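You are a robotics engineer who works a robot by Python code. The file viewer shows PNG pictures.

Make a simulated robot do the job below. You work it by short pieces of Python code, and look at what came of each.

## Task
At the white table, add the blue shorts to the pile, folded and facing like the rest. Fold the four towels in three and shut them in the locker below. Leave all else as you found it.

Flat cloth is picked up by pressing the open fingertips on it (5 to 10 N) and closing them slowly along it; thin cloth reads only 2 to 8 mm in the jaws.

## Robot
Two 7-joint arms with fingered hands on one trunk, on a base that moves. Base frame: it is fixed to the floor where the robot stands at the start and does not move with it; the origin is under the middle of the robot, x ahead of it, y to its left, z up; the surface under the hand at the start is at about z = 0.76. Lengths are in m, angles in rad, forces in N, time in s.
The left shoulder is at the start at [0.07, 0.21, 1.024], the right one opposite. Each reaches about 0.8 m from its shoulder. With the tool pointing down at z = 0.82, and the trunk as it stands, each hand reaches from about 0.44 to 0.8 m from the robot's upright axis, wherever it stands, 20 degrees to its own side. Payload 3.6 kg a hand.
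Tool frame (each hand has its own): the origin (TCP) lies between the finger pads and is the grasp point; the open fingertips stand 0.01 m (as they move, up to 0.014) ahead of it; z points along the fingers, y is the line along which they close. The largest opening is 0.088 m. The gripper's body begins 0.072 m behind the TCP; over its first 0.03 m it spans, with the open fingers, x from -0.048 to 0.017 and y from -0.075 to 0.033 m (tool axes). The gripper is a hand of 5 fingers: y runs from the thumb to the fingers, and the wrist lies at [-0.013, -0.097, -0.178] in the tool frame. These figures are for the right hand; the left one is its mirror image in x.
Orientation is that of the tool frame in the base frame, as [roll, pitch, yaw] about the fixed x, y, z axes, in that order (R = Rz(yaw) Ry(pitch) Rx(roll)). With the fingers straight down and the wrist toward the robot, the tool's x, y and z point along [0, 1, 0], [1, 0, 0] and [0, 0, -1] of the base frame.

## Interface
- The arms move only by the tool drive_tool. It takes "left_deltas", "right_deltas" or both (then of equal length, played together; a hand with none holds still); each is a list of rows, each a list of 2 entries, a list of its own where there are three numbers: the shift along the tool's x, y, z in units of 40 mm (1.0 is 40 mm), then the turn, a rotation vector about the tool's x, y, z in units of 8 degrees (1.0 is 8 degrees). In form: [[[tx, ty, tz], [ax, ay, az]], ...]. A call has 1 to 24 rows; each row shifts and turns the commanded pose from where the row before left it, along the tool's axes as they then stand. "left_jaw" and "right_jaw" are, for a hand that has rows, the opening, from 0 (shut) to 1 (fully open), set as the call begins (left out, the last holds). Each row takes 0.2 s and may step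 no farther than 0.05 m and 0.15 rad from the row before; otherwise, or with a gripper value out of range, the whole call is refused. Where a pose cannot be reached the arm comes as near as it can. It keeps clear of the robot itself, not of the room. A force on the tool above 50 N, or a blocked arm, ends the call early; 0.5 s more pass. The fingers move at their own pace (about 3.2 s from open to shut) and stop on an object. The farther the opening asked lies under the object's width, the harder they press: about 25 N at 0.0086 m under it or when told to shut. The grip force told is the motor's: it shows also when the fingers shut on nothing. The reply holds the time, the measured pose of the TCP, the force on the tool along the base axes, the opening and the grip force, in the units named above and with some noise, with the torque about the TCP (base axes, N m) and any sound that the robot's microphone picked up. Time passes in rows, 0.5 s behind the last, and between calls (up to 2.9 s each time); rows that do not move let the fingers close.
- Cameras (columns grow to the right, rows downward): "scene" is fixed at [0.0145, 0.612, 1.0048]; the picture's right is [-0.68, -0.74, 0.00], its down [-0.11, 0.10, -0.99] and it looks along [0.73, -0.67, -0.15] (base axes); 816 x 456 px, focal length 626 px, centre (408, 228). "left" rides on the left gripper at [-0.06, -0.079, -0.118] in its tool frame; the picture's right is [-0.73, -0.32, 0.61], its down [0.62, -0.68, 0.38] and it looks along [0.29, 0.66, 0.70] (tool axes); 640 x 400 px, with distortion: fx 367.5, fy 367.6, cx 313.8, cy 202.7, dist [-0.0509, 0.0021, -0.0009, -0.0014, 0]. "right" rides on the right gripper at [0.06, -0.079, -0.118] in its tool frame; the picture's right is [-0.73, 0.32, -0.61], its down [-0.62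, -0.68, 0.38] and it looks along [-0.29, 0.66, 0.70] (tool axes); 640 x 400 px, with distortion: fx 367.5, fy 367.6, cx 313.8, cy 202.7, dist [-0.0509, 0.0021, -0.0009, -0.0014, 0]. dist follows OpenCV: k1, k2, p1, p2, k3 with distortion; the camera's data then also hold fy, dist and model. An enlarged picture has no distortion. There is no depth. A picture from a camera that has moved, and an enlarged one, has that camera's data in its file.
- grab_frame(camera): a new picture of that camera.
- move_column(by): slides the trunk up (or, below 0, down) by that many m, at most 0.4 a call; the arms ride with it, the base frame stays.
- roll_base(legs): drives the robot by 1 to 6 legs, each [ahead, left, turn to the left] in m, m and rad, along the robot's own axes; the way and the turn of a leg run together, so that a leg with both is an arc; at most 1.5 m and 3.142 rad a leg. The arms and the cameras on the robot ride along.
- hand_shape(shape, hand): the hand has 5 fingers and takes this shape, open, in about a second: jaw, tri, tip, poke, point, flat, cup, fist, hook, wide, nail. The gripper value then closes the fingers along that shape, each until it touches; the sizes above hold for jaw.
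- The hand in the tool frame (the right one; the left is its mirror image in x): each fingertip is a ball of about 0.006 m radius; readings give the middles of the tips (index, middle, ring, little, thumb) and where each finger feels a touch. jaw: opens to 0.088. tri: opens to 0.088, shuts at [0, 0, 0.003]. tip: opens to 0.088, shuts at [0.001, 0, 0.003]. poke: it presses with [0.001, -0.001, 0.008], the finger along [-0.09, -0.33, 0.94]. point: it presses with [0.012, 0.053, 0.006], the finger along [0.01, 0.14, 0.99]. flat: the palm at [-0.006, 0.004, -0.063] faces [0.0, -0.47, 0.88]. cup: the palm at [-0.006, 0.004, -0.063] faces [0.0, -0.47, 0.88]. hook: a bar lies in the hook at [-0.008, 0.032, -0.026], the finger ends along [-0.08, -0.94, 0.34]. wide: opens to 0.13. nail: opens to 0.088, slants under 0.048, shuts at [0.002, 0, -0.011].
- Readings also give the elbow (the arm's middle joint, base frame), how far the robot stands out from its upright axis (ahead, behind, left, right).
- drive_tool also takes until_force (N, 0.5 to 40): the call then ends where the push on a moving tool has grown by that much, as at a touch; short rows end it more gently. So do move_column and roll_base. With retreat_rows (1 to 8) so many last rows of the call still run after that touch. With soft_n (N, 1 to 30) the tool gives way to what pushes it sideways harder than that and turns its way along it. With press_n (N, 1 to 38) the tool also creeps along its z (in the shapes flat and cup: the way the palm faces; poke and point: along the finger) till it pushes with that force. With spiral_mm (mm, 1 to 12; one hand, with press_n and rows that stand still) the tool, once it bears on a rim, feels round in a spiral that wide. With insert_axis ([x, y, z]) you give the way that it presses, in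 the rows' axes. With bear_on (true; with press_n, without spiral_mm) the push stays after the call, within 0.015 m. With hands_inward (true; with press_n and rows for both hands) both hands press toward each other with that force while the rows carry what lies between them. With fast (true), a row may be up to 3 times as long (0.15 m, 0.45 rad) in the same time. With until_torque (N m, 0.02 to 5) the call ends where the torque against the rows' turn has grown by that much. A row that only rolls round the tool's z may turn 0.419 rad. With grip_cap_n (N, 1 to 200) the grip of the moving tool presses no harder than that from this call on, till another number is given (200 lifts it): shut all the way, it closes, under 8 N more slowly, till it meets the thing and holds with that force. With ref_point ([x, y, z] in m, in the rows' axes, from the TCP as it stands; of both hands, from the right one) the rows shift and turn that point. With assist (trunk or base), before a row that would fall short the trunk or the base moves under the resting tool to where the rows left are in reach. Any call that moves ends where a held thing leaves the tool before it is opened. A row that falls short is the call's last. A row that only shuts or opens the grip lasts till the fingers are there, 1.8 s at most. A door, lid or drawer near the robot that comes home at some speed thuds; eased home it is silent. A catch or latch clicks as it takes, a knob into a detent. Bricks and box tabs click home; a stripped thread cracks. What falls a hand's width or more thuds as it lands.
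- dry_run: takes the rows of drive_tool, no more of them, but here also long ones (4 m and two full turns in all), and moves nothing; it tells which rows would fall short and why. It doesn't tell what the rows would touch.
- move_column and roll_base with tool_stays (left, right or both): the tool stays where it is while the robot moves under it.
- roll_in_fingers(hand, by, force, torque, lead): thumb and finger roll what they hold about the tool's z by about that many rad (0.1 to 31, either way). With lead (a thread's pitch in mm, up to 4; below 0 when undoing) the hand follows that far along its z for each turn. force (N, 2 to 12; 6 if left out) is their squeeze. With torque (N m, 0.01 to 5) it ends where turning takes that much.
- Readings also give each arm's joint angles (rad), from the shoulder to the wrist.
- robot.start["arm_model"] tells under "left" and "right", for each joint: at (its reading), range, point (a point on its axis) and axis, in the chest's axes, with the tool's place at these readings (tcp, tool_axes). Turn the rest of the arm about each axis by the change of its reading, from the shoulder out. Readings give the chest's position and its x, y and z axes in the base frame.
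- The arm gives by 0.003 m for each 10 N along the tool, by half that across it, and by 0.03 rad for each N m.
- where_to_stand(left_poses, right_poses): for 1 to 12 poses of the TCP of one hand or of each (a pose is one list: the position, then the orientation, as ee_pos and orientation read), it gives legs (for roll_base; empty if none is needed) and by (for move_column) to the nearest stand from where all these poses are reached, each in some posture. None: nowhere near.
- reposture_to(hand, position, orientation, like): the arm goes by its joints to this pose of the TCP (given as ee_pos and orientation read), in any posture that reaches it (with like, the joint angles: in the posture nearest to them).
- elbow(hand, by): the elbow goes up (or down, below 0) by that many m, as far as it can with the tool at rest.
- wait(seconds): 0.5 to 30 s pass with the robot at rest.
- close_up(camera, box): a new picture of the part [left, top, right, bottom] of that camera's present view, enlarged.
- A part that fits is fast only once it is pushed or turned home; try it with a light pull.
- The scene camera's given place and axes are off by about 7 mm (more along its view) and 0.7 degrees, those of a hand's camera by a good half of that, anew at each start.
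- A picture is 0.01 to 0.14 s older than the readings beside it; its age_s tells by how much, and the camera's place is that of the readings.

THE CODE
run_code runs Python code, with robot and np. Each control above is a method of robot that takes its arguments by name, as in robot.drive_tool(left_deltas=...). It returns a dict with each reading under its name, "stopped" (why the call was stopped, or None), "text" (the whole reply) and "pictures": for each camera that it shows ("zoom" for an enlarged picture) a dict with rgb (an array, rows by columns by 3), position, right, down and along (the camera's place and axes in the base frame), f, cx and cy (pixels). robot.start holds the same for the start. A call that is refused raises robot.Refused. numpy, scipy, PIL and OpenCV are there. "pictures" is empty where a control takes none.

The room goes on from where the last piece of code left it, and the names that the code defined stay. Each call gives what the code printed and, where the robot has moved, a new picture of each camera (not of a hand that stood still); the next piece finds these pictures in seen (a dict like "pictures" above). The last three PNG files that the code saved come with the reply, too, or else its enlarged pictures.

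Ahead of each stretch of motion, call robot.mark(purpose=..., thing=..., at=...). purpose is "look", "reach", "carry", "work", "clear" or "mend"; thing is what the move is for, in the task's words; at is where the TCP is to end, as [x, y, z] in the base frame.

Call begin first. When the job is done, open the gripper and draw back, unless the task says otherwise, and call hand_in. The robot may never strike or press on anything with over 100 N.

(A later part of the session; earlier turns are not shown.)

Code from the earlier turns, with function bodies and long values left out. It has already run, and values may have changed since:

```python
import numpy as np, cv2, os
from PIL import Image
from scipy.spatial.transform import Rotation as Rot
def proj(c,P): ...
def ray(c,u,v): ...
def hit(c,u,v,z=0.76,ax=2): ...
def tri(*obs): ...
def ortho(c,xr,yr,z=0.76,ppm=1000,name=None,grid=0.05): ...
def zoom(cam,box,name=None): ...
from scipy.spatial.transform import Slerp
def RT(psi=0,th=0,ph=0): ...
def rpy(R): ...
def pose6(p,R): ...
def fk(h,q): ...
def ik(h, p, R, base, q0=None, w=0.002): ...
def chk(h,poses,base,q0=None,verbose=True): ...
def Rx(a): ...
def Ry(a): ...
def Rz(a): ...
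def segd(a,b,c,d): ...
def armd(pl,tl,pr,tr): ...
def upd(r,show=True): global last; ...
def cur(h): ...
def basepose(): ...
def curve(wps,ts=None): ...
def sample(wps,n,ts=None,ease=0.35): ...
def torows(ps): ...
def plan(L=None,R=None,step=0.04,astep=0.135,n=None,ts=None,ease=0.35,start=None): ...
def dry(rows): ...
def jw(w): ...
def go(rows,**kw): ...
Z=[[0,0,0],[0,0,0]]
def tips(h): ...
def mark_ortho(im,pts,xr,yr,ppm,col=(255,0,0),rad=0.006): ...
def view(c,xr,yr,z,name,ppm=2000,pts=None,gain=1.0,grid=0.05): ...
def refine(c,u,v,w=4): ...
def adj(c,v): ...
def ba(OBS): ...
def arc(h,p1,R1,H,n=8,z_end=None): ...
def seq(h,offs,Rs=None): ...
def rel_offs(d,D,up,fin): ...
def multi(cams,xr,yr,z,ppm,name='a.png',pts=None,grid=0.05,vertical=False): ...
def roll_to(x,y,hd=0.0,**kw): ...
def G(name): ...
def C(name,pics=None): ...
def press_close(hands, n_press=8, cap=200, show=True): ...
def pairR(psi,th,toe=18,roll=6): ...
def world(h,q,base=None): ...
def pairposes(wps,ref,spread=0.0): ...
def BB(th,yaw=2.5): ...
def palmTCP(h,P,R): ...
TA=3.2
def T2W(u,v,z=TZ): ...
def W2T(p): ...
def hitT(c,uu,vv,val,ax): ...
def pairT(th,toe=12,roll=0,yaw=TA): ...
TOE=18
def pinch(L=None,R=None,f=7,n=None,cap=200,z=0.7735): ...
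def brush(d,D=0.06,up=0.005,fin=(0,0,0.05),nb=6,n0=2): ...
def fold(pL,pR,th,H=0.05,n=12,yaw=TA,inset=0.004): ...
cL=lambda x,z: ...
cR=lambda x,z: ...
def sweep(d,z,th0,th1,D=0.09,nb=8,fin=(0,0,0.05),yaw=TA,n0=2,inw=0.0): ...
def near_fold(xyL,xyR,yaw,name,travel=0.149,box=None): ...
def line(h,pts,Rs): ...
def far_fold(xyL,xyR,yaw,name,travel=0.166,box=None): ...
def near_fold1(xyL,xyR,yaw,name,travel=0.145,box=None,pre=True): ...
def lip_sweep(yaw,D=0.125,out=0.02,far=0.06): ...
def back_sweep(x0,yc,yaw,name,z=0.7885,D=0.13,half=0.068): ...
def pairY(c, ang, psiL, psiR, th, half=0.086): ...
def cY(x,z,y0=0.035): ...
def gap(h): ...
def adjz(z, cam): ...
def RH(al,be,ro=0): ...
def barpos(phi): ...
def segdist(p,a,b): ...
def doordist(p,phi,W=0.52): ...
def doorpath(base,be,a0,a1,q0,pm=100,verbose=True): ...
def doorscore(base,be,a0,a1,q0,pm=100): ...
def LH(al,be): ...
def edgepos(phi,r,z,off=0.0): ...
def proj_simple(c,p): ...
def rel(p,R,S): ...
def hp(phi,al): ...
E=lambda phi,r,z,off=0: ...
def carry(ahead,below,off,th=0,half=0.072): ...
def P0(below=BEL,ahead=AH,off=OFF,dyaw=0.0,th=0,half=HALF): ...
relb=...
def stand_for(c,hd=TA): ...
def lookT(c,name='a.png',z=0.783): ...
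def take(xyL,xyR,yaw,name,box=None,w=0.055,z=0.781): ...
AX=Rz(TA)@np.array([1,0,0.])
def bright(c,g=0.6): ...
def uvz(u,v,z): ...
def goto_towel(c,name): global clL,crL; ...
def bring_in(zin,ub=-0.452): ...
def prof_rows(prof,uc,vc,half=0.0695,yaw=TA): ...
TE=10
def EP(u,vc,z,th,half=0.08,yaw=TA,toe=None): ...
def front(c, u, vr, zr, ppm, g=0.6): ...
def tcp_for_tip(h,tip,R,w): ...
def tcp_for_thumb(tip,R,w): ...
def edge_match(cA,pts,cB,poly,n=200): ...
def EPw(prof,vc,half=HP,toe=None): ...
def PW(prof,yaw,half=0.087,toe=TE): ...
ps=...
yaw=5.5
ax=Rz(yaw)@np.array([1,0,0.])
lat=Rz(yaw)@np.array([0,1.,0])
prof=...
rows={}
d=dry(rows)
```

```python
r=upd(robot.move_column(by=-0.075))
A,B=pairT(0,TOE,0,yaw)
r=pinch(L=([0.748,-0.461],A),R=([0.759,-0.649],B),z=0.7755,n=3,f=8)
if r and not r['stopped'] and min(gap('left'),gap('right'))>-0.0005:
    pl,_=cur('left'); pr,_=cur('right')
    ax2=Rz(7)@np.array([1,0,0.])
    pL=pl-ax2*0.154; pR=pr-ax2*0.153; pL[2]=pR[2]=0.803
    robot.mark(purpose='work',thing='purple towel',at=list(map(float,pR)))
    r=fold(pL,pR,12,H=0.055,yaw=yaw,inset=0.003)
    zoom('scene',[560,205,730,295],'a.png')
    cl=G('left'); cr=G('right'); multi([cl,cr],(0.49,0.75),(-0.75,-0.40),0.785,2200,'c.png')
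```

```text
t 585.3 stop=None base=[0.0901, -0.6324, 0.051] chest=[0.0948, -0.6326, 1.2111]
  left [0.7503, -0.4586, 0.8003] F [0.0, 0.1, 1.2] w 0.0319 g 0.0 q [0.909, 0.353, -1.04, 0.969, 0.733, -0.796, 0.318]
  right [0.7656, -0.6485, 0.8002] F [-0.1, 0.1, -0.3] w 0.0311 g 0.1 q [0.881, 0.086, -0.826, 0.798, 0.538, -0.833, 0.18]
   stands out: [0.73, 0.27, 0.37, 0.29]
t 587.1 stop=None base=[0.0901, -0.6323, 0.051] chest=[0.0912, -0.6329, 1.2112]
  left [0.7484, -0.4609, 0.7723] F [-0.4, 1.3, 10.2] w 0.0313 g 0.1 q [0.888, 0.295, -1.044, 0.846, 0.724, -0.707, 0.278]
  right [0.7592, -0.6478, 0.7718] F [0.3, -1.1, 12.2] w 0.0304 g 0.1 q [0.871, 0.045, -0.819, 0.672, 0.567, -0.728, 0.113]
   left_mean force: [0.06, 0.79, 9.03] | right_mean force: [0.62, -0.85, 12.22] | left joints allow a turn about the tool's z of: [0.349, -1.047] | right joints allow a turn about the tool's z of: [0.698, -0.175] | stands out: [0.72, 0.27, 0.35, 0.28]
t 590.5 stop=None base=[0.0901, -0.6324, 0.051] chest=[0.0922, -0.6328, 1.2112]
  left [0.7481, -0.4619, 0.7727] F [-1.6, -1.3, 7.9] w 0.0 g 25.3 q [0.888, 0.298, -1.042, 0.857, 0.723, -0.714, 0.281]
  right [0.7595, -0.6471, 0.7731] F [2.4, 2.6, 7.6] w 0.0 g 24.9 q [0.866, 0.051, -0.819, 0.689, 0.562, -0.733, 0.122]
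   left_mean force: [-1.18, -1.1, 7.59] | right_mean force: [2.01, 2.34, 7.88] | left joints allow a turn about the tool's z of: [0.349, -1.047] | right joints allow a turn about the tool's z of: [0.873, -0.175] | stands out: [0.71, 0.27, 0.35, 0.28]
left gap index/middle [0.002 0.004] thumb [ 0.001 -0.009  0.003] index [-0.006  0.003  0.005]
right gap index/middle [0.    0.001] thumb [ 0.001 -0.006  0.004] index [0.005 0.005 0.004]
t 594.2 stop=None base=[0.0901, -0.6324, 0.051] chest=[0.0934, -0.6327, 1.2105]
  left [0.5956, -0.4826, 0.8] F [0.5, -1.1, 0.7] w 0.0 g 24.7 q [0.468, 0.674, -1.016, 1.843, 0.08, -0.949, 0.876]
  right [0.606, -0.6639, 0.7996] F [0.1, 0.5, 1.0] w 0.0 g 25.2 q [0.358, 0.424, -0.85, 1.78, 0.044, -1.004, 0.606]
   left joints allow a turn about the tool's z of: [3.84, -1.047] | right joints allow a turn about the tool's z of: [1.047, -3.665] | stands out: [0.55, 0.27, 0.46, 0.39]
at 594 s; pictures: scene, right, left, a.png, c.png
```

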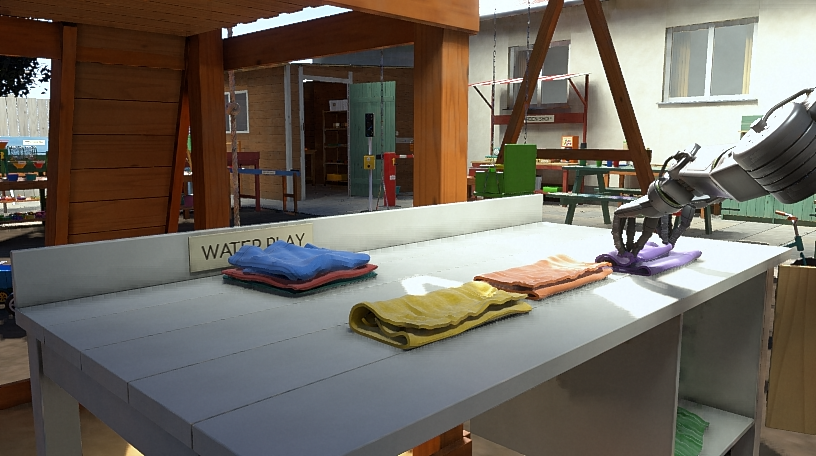

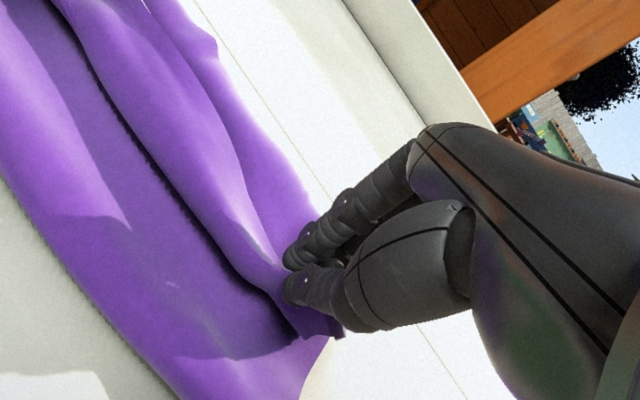

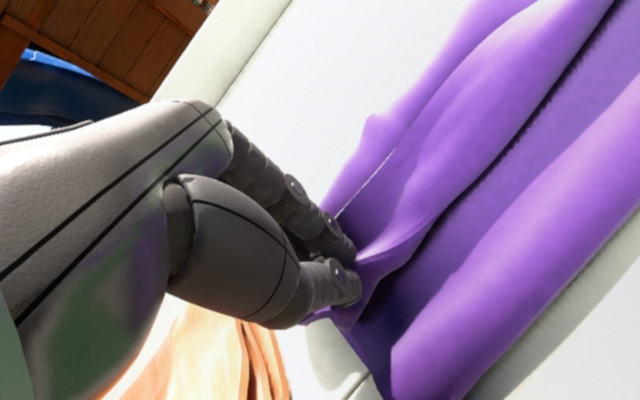

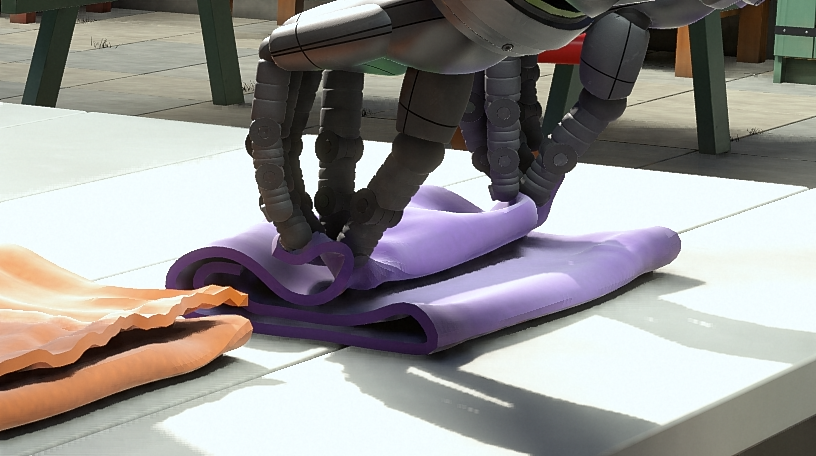

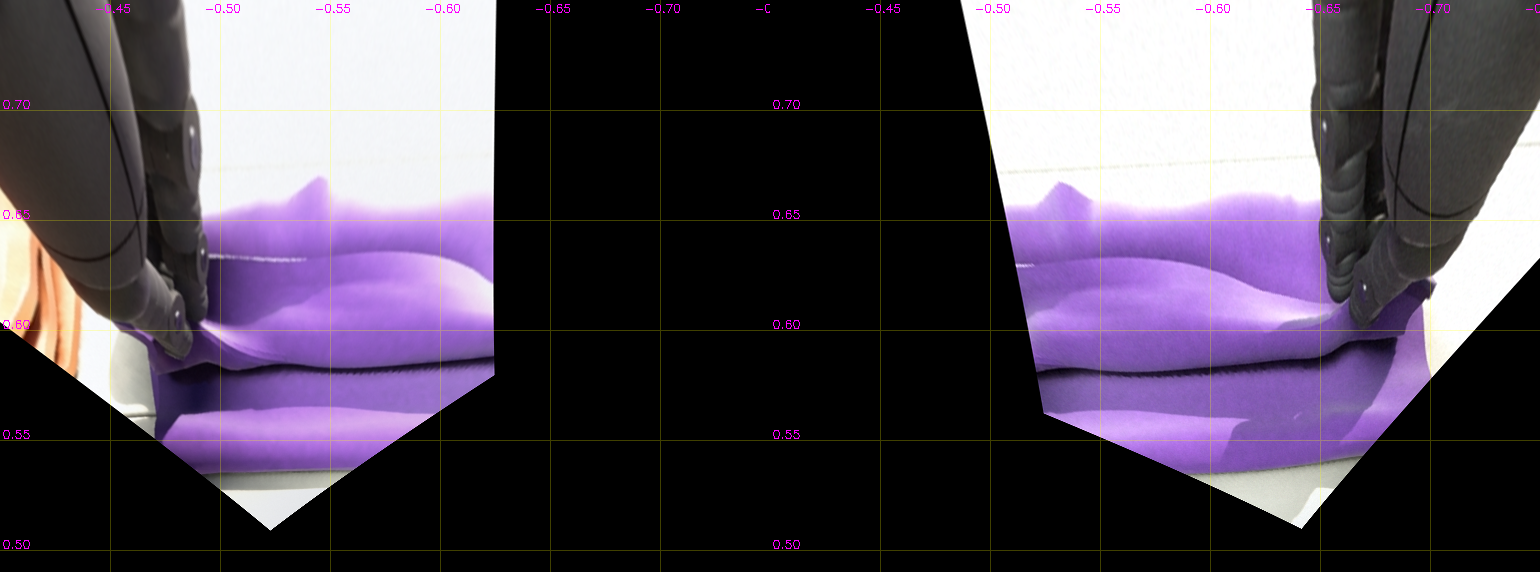

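```python
prof=[(-0.003,0,0,12),(-0.003,0,0.001,12),(0.003,0,0.003,12),(0.011,0,0.008,11),(0.016,0.002,0.018,9),(0.008,0.006,0.027,6),(-0.015,0.012,0.029,2),(-0.038,0.017,0.026,-2),(-0.049,0.018,0.018,-4)]
rows={h+'_deltas':seq(h,[-ax*a+lat*sg*b+[0,0,c] for a,b,c,t in prof],[pairT(t,TOE,0,yaw)[i] for a,b,c,t in prof]) for h,i,sg in (('left',0,-1),('right',1,1))}
d=dry(rows)
if 'every row is in reach' in d['text']:
    r=go(rows,left_jaw=jw(0.022),right_jaw=jw(0.022))
    zoom('scene',[560,205,730,295],'a.png')
    cl=G('left'); cr=G('right'); multi([cl,cr],(0.49,0.75),(-0.75,-0.40),0.787,2200,'c.png',pts=np.vstack([tips('left'),tips('right')]))
```

```text
dry 9 every row is in reach
left fingertips at the last pose, as now bent (base frame): [[0.648, -0.501, 0.814], [0.652, -0.488, 0.815], [0.65, -0.473, 0.817], [0.654, -0.461, 0.827], [0.636, -0.494, 0.816]]
right fingertips at the last pose, as now bent (base frame): [[0.657, -0.633, 0.814], [0.66, -0.646, 0.813], [0.661, -0.663, 0.817], [0.669, -0.674, 0.827], [0.648, -0.643, 0.815]]
t 596.5 stop=None base=[0.0901, -0.6324, 0.051] chest=[0.0941, -0.6327, 1.2105]
  left [0.6464, -0.4959, 0.8183] F [-0.6, 0.0, 0.6] w 0.0216 g 0.1 q [0.721, 0.522, -0.998, 1.56, 0.559, -1.101, 0.614]
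  right [0.6533, -0.6413, 0.8177] F [0.1, -0.3, 0.0] w 0.0229 g 0.0 q [0.616, 0.269, -0.812, 1.484, 0.4, -1.196, 0.429]
   left joints allow a turn about the tool's z of: [1.571, -0.524] | right joints allow a turn about the tool's z of: [0.524, -1.571] | stands out: [0.62, 0.27, 0.42, 0.35]
at 597 s; pictures: scene, right, left, a.png, c.png
```

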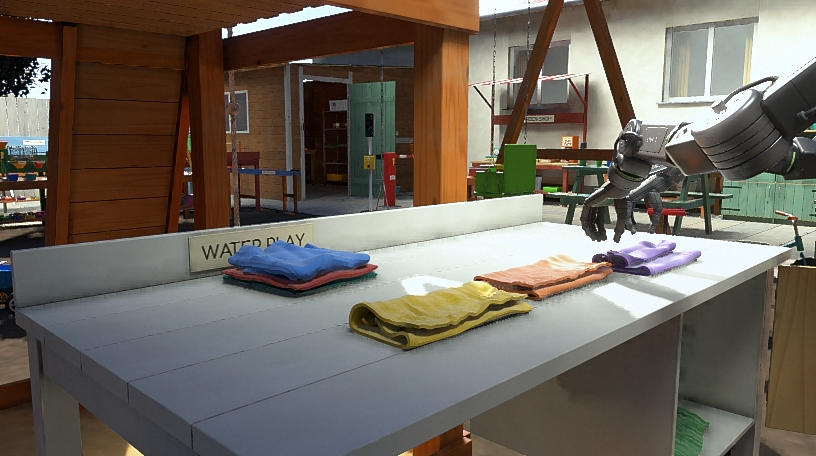

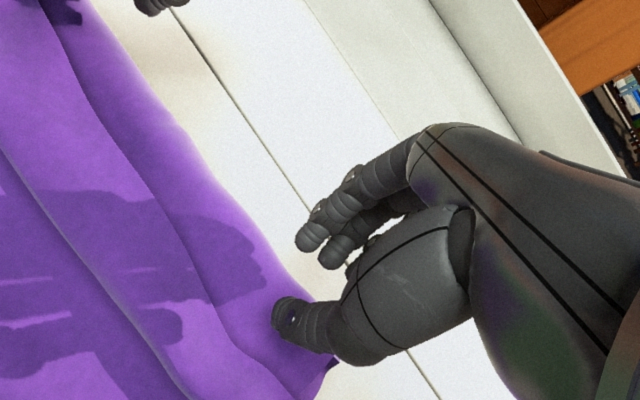

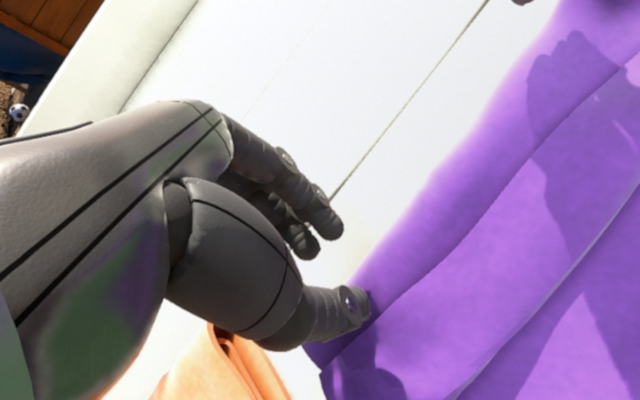

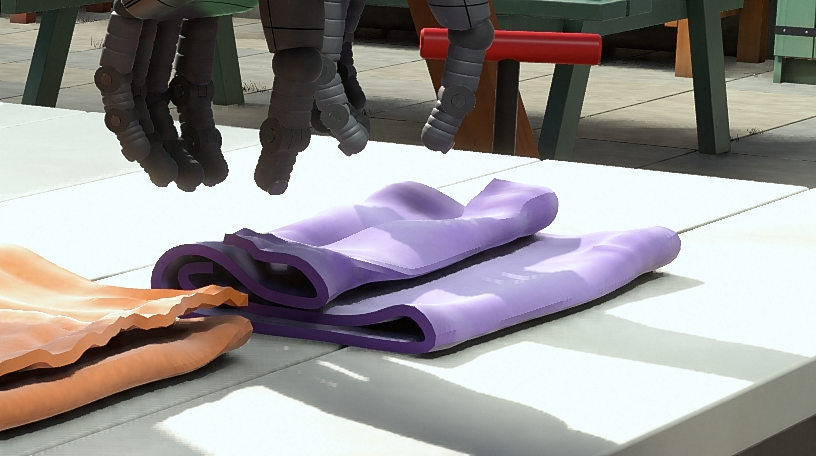

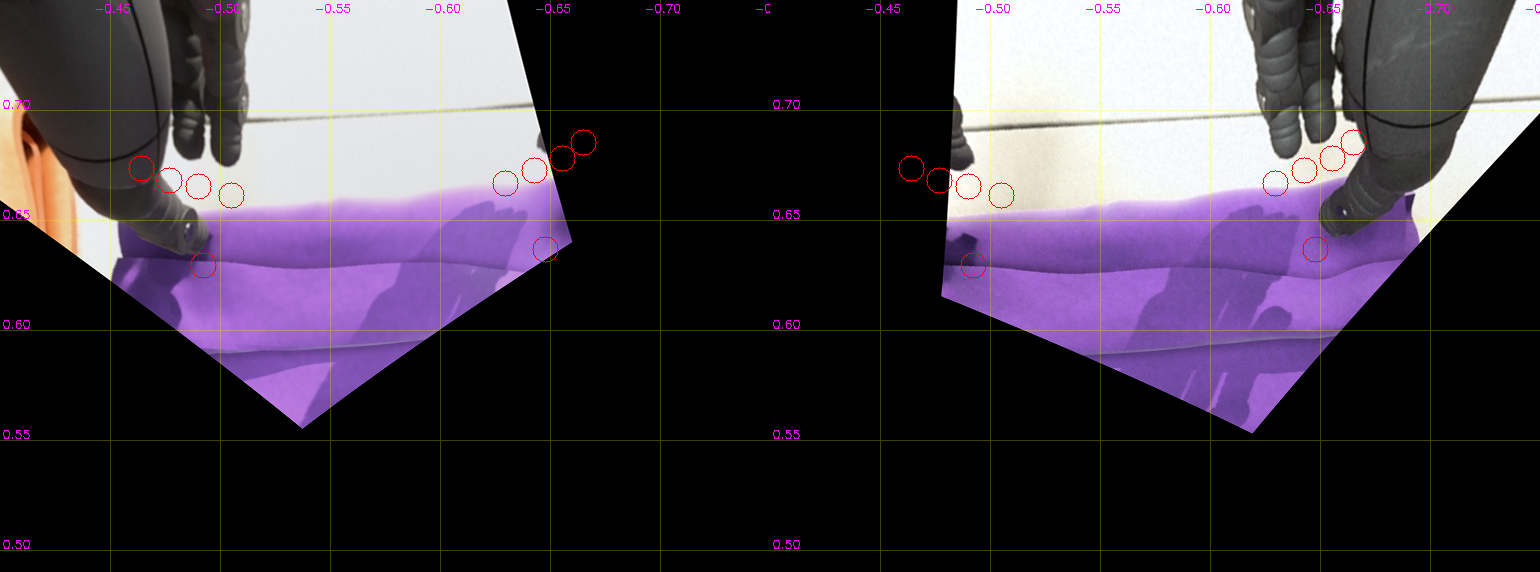

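```python
rows={}; z=0.7885; D=0.135
for h,i,b in (('left',0,np.array([0.656,-0.496,0])),('right',1,np.array([0.660,-0.640,0]))):
    A=pairT(-4,TOE,0,yaw)[i]
    pts=[b-ax*0.004+[0,0,0.814],b+[0,0,0.807],b+[0,0,0.798],b+[0,0,z+0.001]]+[b-ax*D*k/10+[0,0,z+max(0,k-6)*0.0008] for k in range(1,11)]+[b-ax*(D+0.01)+[0,0,z+0.016],b-ax*(D+0.012)+[0,0,z+0.034]]
    rows[h+'_deltas']=line(h,pts,[A]*len(pts))
d=dry(rows)
if 'every row is in reach' in d['text']:
    robot.mark(purpose='work',thing='purple towel',at=list(map(float,pts[-1])))
    r=go(rows,left_jaw=jw(0.013),right_jaw=jw(0.013)); print(r['left_elbow'],r['right_elbow'])
    zoom('scene',[560,205,730,295],'a.png')
    cl=G('left'); cr=G('right'); multi([cl,cr],(0.44,0.72),(-0.75,-0.40),0.783,2200,'c.png',pts=np.vstack([tips('left'),tips('right')]))
```

```text
dry 16 every row is in reach
left fingertips at the last pose, as now bent (base frame): [[0.525, -0.519, 0.818], [0.528, -0.505, 0.818], [0.531, -0.492, 0.821], [0.536, -0.479, 0.83], [0.492, -0.507, 0.821]]
right fingertips at the last pose, as now bent (base frame): [[0.527, -0.642, 0.818], [0.533, -0.655, 0.819], [0.539, -0.667, 0.821], [0.546, -0.678, 0.832], [0.497, -0.66, 0.822]]
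t 600.5 stop=None base=[0.0901, -0.6324, 0.051] chest=[0.0931, -0.6328, 1.2105]
  left [0.5097, -0.5105, 0.8226] F [0.0, 0.1, -0.1] w 0.0115 g 0.0 q [0.478, 0.71, -1.037, 2.093, 0.34, -1.276, 0.888]
  right [0.5136, -0.6535, 0.8226] F [0.5, 0.5, -0.1] w 0.0145 g 0.1 q [0.316, 0.438, -0.857, 2.039, 0.22, -1.386, 0.632]
   left joints allow a turn about the tool's z of: [3.665, -0.175] | right joints allow a turn about the tool's z of: [0.0, -3.491] | stands out: [0.48, 0.27, 0.46, 0.39]
[0.267, -0.232, 0.996] [0.285, -0.944, 0.944]
at 600 s; pictures: scene, right, left, a.png, c.png
```

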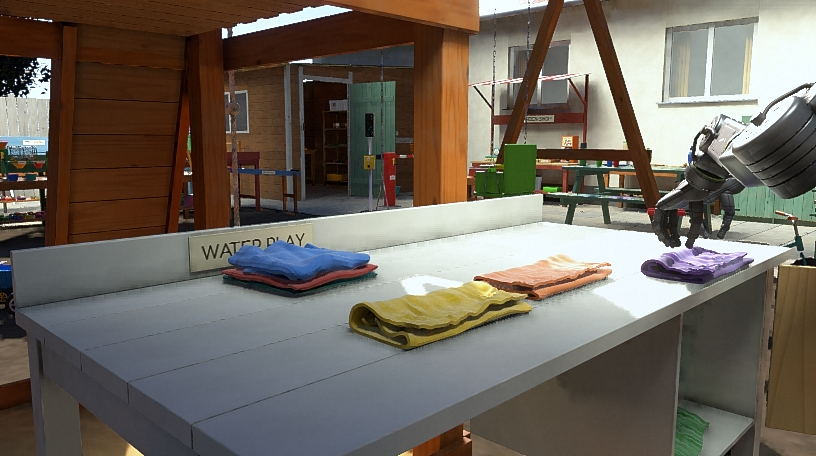

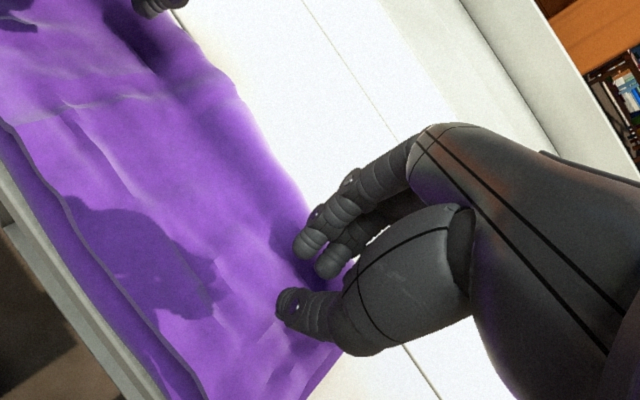

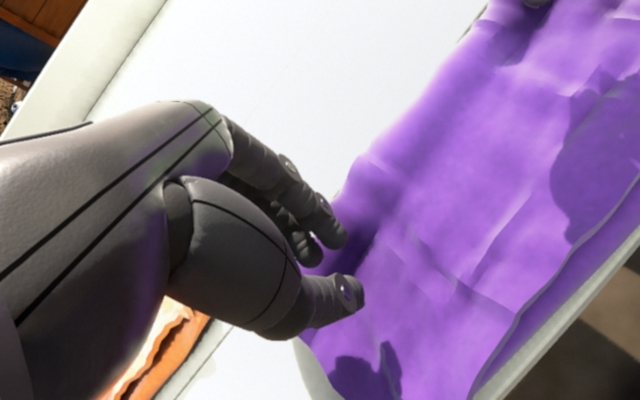

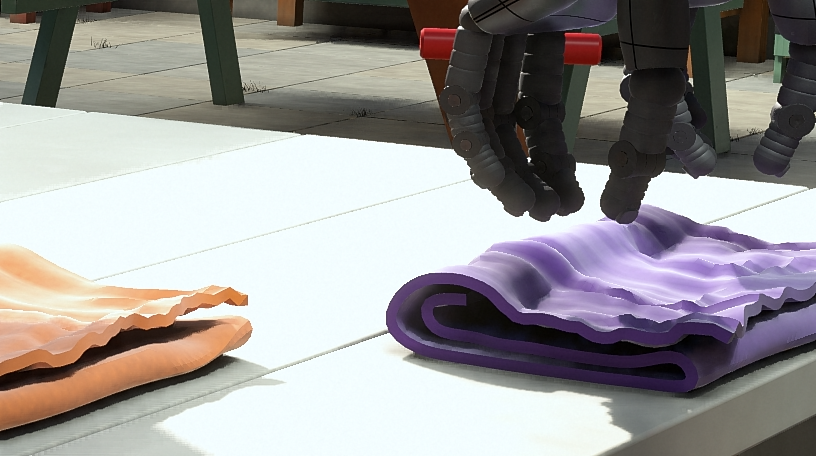

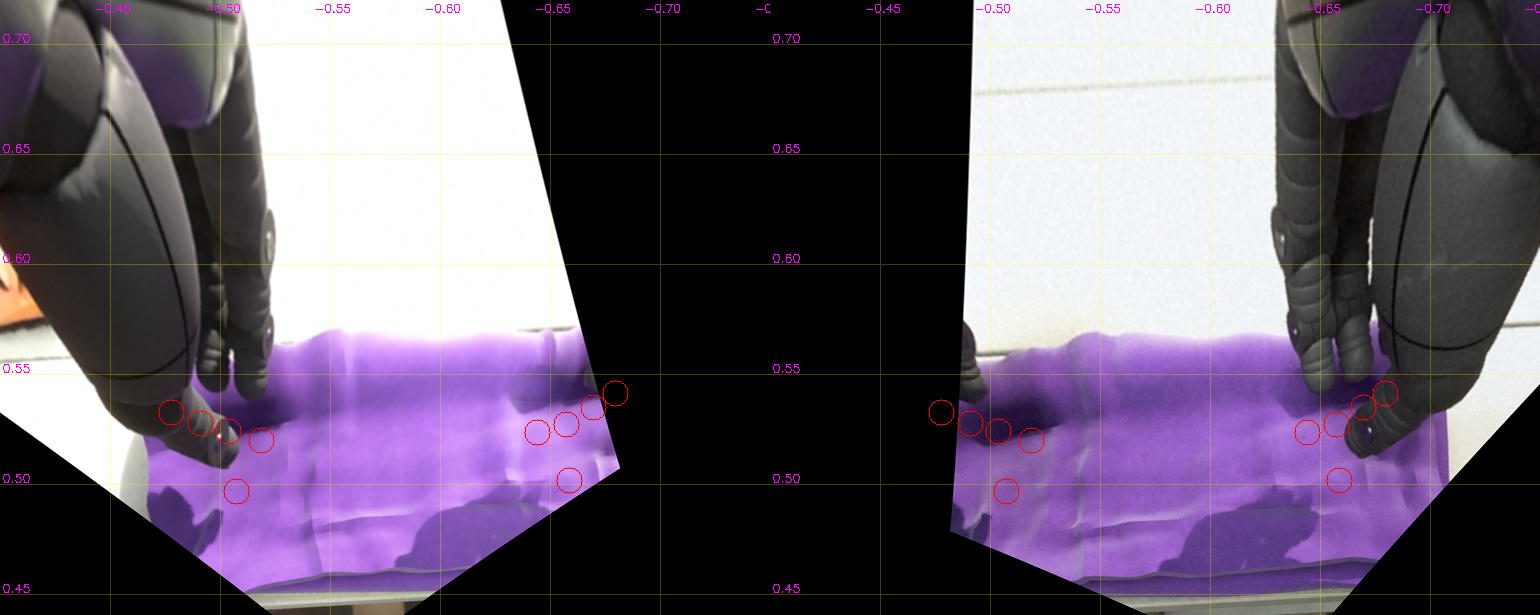

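```python
pl,Rl=cur('left'); pr,Rr=cur('right'); print(W2T(pl),W2T(pr))
for nm,xy in (('near L',(0.447,-0.51)),('near R',(0.453,-0.65))): print(nm,W2T(np.array([*xy,0.76])))
A,B=pairT(0,TOE,0,TA)
rows,ps=plan(L=[(T2W(0.056,-0.900,0.80),A),(T2W(0.056,-0.900,0.782),A)],R=[(T2W(0.056,-1.046,0.80),B),(T2W(0.056,-1.046,0.782),B)],n=4,ease=0.2)
for h,R_,v in (('left',A,-0.900),('right',B,-1.046)):
    rows[h+'_deltas']+=[Z]*2+torows([ps[h][-1]]+[(T2W(0.056-0.038*k/5,v,0.782),R_) for k in range(1,6)])
d=dry(rows)
if 'every row is in reach' in d['text']:
    robot.mark(purpose='work',thing='purple towel',at=list(map(float,T2W(0.018,-1.046,0.78))))
    r=go({k:v[:4] for k,v in rows.items()}); 
    r=go({k:v[4:] for k,v in rows.items()},press_n=4)
    zoom('scene',[610,215,780,310],'a.png')
    cl=G('left'); cr=G('right'); multi([cl,cr],(0.38,0.60),(-0.75,-0.40),0.775,2200,'c.png')
```

```text
[ 0.066 -0.901  0.823] [ 0.061 -1.044  0.823]
near L [ 0.003 -0.897  0.76 ]
near R [ 0.001 -1.037  0.76 ]
dry 11 every row is in reach
left fingertips at the last pose, as now bent (base frame): [[0.473, -0.52, 0.778], [0.477, -0.507, 0.778], [0.481, -0.493, 0.782], [0.486, -0.481, 0.792], [0.45, -0.509, 0.779]]
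right fingertips at the last pose, as now bent (base frame): [[0.481, -0.649, 0.779], [0.485, -0.662, 0.779], [0.491, -0.675, 0.782], [0.498, -0.686, 0.793], [0.459, -0.663, 0.78]]
t 601.7 stop=None base=[0.0901, -0.6324, 0.051] chest=[0.0928, -0.6327, 1.211]
  left [0.4998, -0.5101, 0.7828] F [0.4, -0.3, 1.3] w 0.0115 g 0.1 q [0.387, 0.719, -1.082, 2.037, 0.18, -1.121, 0.895]
  right [0.508, -0.6567, 0.782] F [-0.3, 0.6, 0.8] w 0.0145 g 0.0 q [0.236, 0.452, -0.904, 1.974, 0.065, -1.236, 0.703]
   left joints allow a turn about the tool's z of: [4.014, -0.349] | right joints allow a turn about the tool's z of: [0.698, -4.014] | stands out: [0.46, 0.27, 0.47, 0.4]
t 603.7 stop=None base=[0.0901, -0.6324, 0.051] chest=[0.0925, -0.6329, 1.2109]
  left [0.4624, -0.5118, 0.78] F [0.8, -0.1, 2.9] w 0.0149 g 0.1 q [0.3, 0.754, -1.093, 2.131, 0.087, -1.148, 0.946]
  right [0.4708, -0.6592, 0.7792] F [2.0, -0.3, 2.9] w 0.0126 g 0.1 q [0.147, 0.483, -0.925, 2.066, -0.014, -1.255, 0.742]
   left joints allow a turn about the tool's z of: [4.363, -0.349] | right joints allow a turn about the tool's z of: [0.698, -4.363] | stands out: [0.43, 0.27, 0.47, 0.4]
at 604 s; pictures: scene, right, left, a.png, c.png
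```

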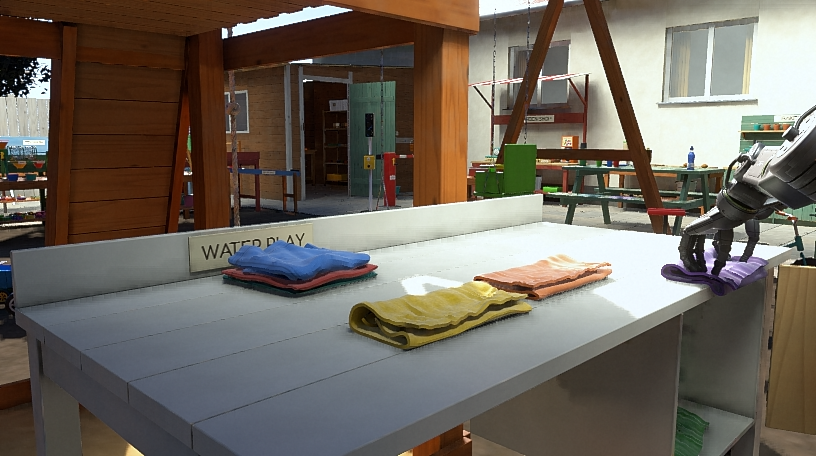

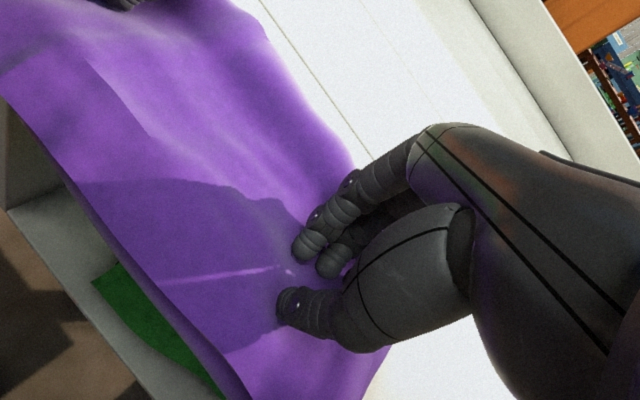

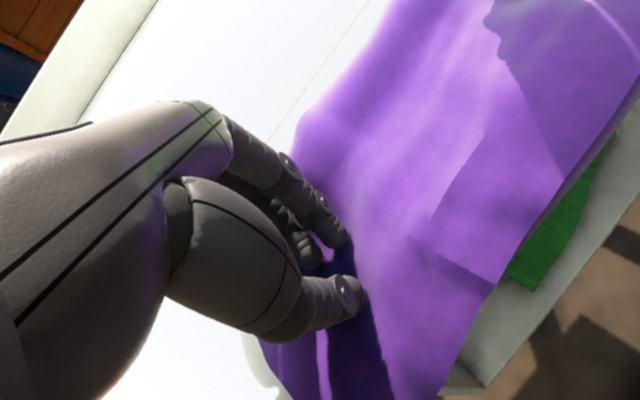

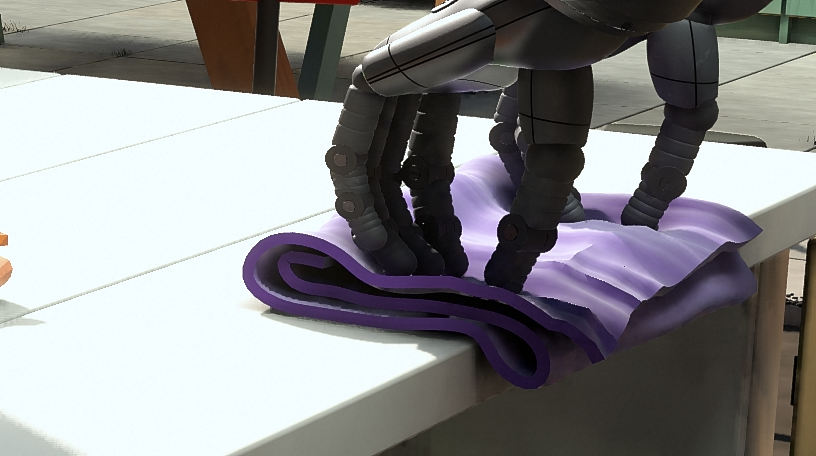

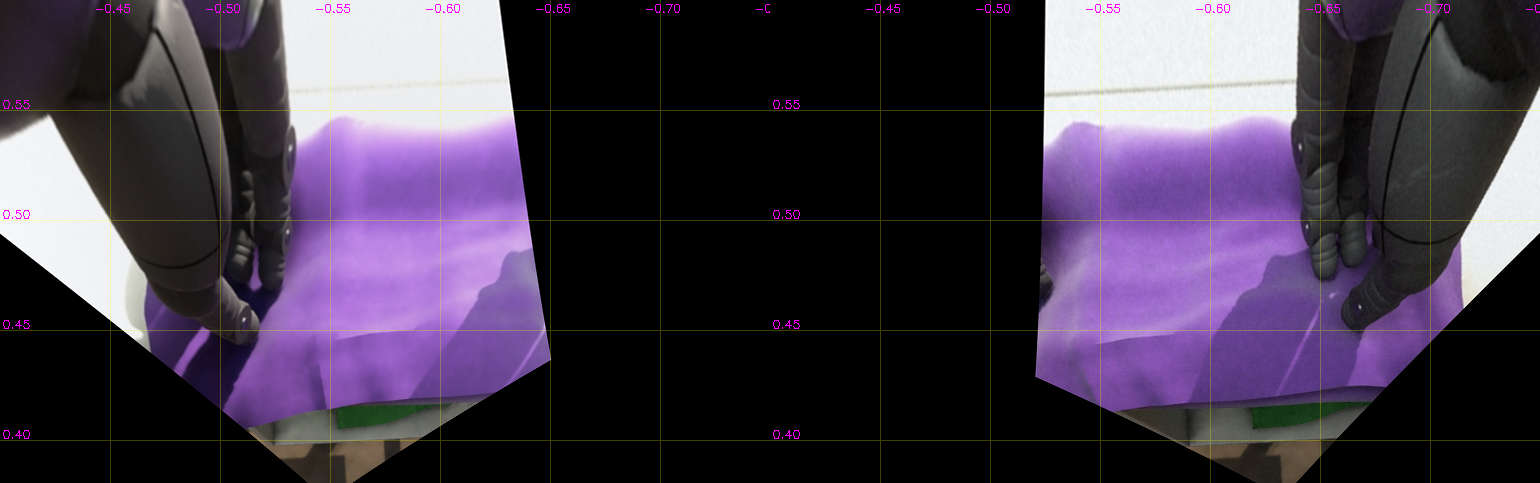

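```python
robot.mark(purpose='reach',thing='purple towel',at=list(map(float,T2W(-0.012,-1.054,0.772))))
r=go({h+'_deltas':seq(h,[[0,0,0.01],-AX*0.005+[0,0,0.026],-AX*0.015+[0,0,0.036]]) for h in ('left','right')},left_jaw=jw(0.03),right_jaw=jw(0.03))
p=T2W(-0.615,-0.945); r=roll_to(p[0],p[1],np.radians(TA))
r=upd(robot.move_column(by=-0.115))
TG_=65
def thumbpair(u,vc,z,th,w,half=0.08,yaw=TA):
    (pl,A),(pr,B)=EP(u,vc,z,th,half=half,yaw=yaw); o=np.array([0,-(w/2+0.006),0.003]); dl=A@o; dr=B@o
    dm=(dl+dr)/2
    return (pl-dm,A),(pr-dm,B)
w1=thumbpair(-0.075,-0.974,0.716,TG_,0.065)
rows,ps=plan(L=[w1[0]],R=[w1[1]],step=0.03,astep=0.135,ease=0.3)
d=dry(rows)
if not r['stopped'] and 'every row is in reach' in d['text']:
    r=go(rows,left_jaw=jw(0.065),right_jaw=jw(0.065)); print([W2T(t).round(3) for t in tips('left')],relb(r['left_elbow']),relb(r['right_elbow']))
    zs=adjz(zoom('scene',[640,225,816,325],'a.png'),'scene')
    cl=G('left'); cr=G('right')
    Image.fromarray(np.vstack([front(c,-0.03,(-0.80,-1.15),(0.70,0.82),3400,g=0.85) for c in (cl,cr)])).save('b.png')
```

```text
t 605.1 stop=None base=[0.0901, -0.6324, 0.051] chest=[0.0927, -0.6328, 1.2109]
  left [0.4478, -0.5129, 0.8154] F [0.1, -0.3, 0.6] w 0.0304 g 0.1 q [0.302, 0.785, -1.07, 2.271, 0.115, -1.264, 0.948]
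  right [0.4557, -0.6595, 0.8147] F [0.6, 0.2, 0.0] w 0.0313 g 0.2 q [0.141, 0.49, -0.916, 2.204, -0.007, -1.384, 0.735]
   left joints allow a turn about the tool's z of: [4.712, -0.175] | right joints allow a turn about the tool's z of: [0.0, -4.538] | stands out: [0.42, 0.27, 0.48, 0.41]
t 607.8 stop=None base=[-0.1667, -0.5989, 0.059] chest=[-0.1755, -0.6085, 1.2121]
  left [0.1875, -0.4759, 0.8181] F [0.0, -0.3, 0.4] w 0.0304 g 0.2 q [0.305, 0.806, -1.058, 2.253, 0.145, -1.223, 0.942]
  right [0.1965, -0.6227, 0.8167] F [0.4, -0.3, 0.1] w 0.0313 g 0.1 q [0.162, 0.461, -0.923, 2.171, -0.003, -1.396, 0.726]
   stands out: [0.42, 0.27, 0.48, 0.41]
t 609.7 stop=None base=[-0.1669, -0.5991, 0.059] chest=[-0.1744, -0.6067, 1.0964]
  left [0.1876, -0.4755, 0.7038] F [0.1, -0.2, 1.3] w 0.0304 g 0.1 q [0.305, 0.805, -1.058, 2.258, 0.145, -1.23, 0.942]
  right [0.1962, -0.6218, 0.7032] F [0.0, 0.0, 0.7] w 0.0313 g 0.2 q [0.162, 0.464, -0.923, 2.182, -0.003, -1.403, 0.728]
   stands out: [0.42, 0.27, 0.48, 0.41]
dry 10 every row is in reach
left fingertips at the last pose, as now bent (base frame): [[0.397, -0.517, 0.765], [0.396, -0.503, 0.768], [0.395, -0.49, 0.772], [0.385, -0.477, 0.779], [0.377, -0.506, 0.728]]
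right fingertips at the last pose, as now bent (base frame): [[0.404, -0.66, 0.765], [0.406, -0.673, 0.767], [0.405, -0.687, 0.771], [0.398, -0.699, 0.779], [0.387, -0.673, 0.728]]
t 613.1 stop=None base=[-0.1669, -0.599, 0.059] chest=[-0.1742, -0.6071, 1.0972]
  left [0.384, -0.5088, 0.7491] F [2.1, -1.1, 1.3] w 0.0651 g 0.0 q [0.321, 0.386, -1.04, 1.496, -1.532, -0.894, 1.874]
  right [0.3943, -0.6684, 0.749] F [0.5, 0.0, 3.7] w 0.0643 g 0.0 q [0.155, 0.363, -0.759, 1.545, -1.716, -0.681, 1.908]
   left joints allow a turn about the tool's z of: [4.014, -1.571] | right joints allow a turn about the tool's z of: [1.396, -0.698] | stands out: [0.58, 0.27, 0.37, 0.38]
[array([-0.041, -0.903,  0.78 ]), array([-0.04 , -0.89 ,  0.784]), array([-0.042, -0.876,  0.787]), array([-0.052, -0.864,  0.792]), array([-0.074, -0.885,  0.713])] [ 0.177  0.306 -0.275] [ 0.137 -0.298 -0.288]
at 613 s; pictures: scene, right, left, a.png, b.png
```

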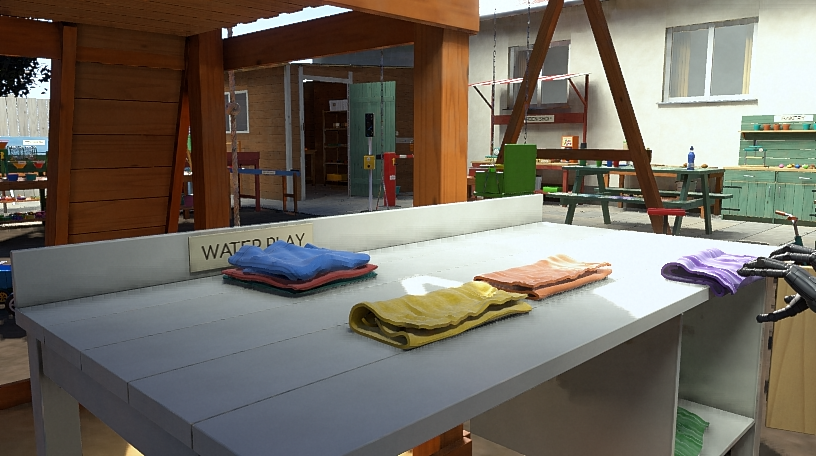

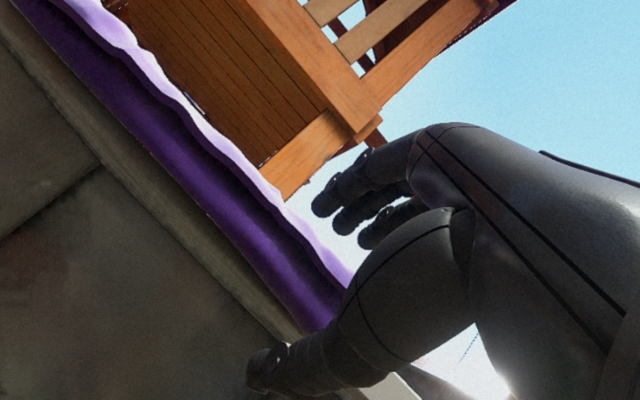

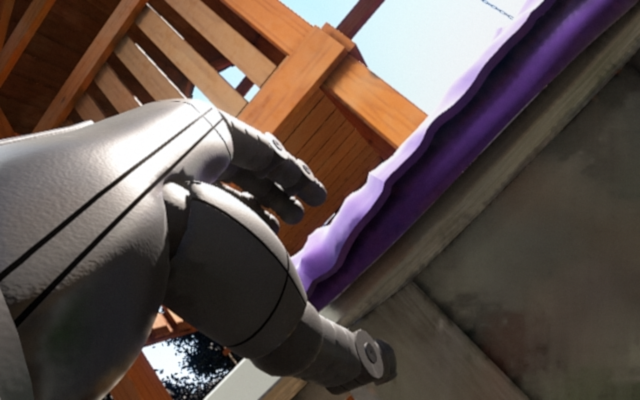

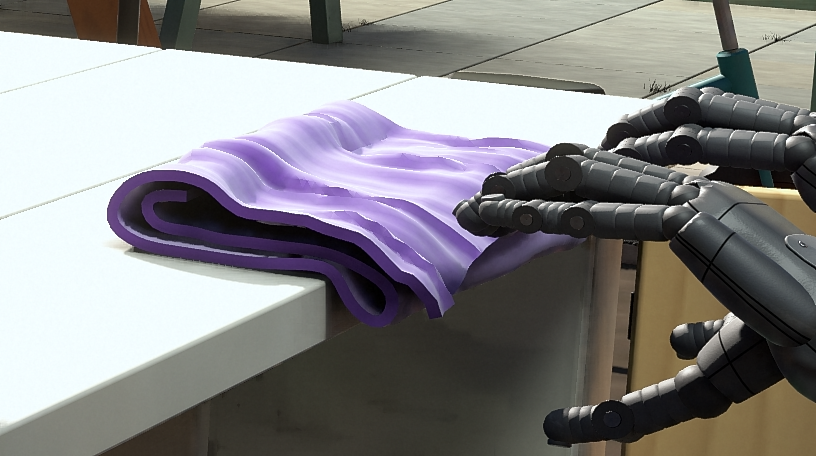

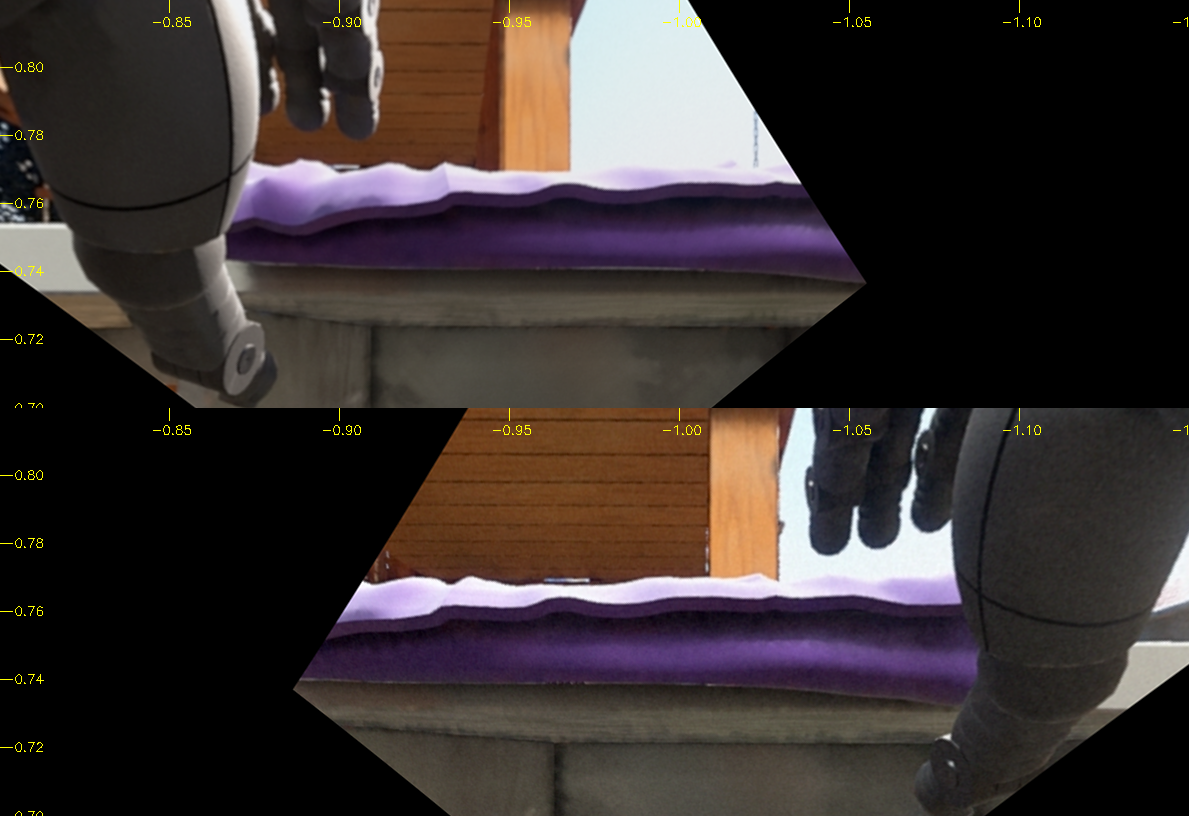

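```python
cl,cr=G('left'),G('right')
Image.fromarray(np.hstack([bright(cl,0.7)['rgb'],bright(cr,0.7)['rgb']])).save('a.png')
z=adjz(zoom('scene',[640,225,816,325],'b.png'),'scene')
Image.fromarray(robot.grab_frame(camera='scene')['pictures']['scene']['rgb']).save('c.png')
for h in ('left','right'): print(h,np.array([W2T(t) for t in tips(h)]).round(3))
```

```text
left [[-0.041 -0.903  0.78 ]
 [-0.04  -0.89   0.784]
 [-0.042 -0.876  0.787]
 [-0.052 -0.864  0.792]
 [-0.074 -0.885  0.713]]
right [[-0.04  -1.04   0.781]
 [-0.04  -1.053  0.783]
 [-0.041 -1.068  0.788]
 [-0.051 -1.081  0.796]
 [-0.074 -1.059  0.713]]
at 613 s; pictures: a.png, b.png, c.png
```

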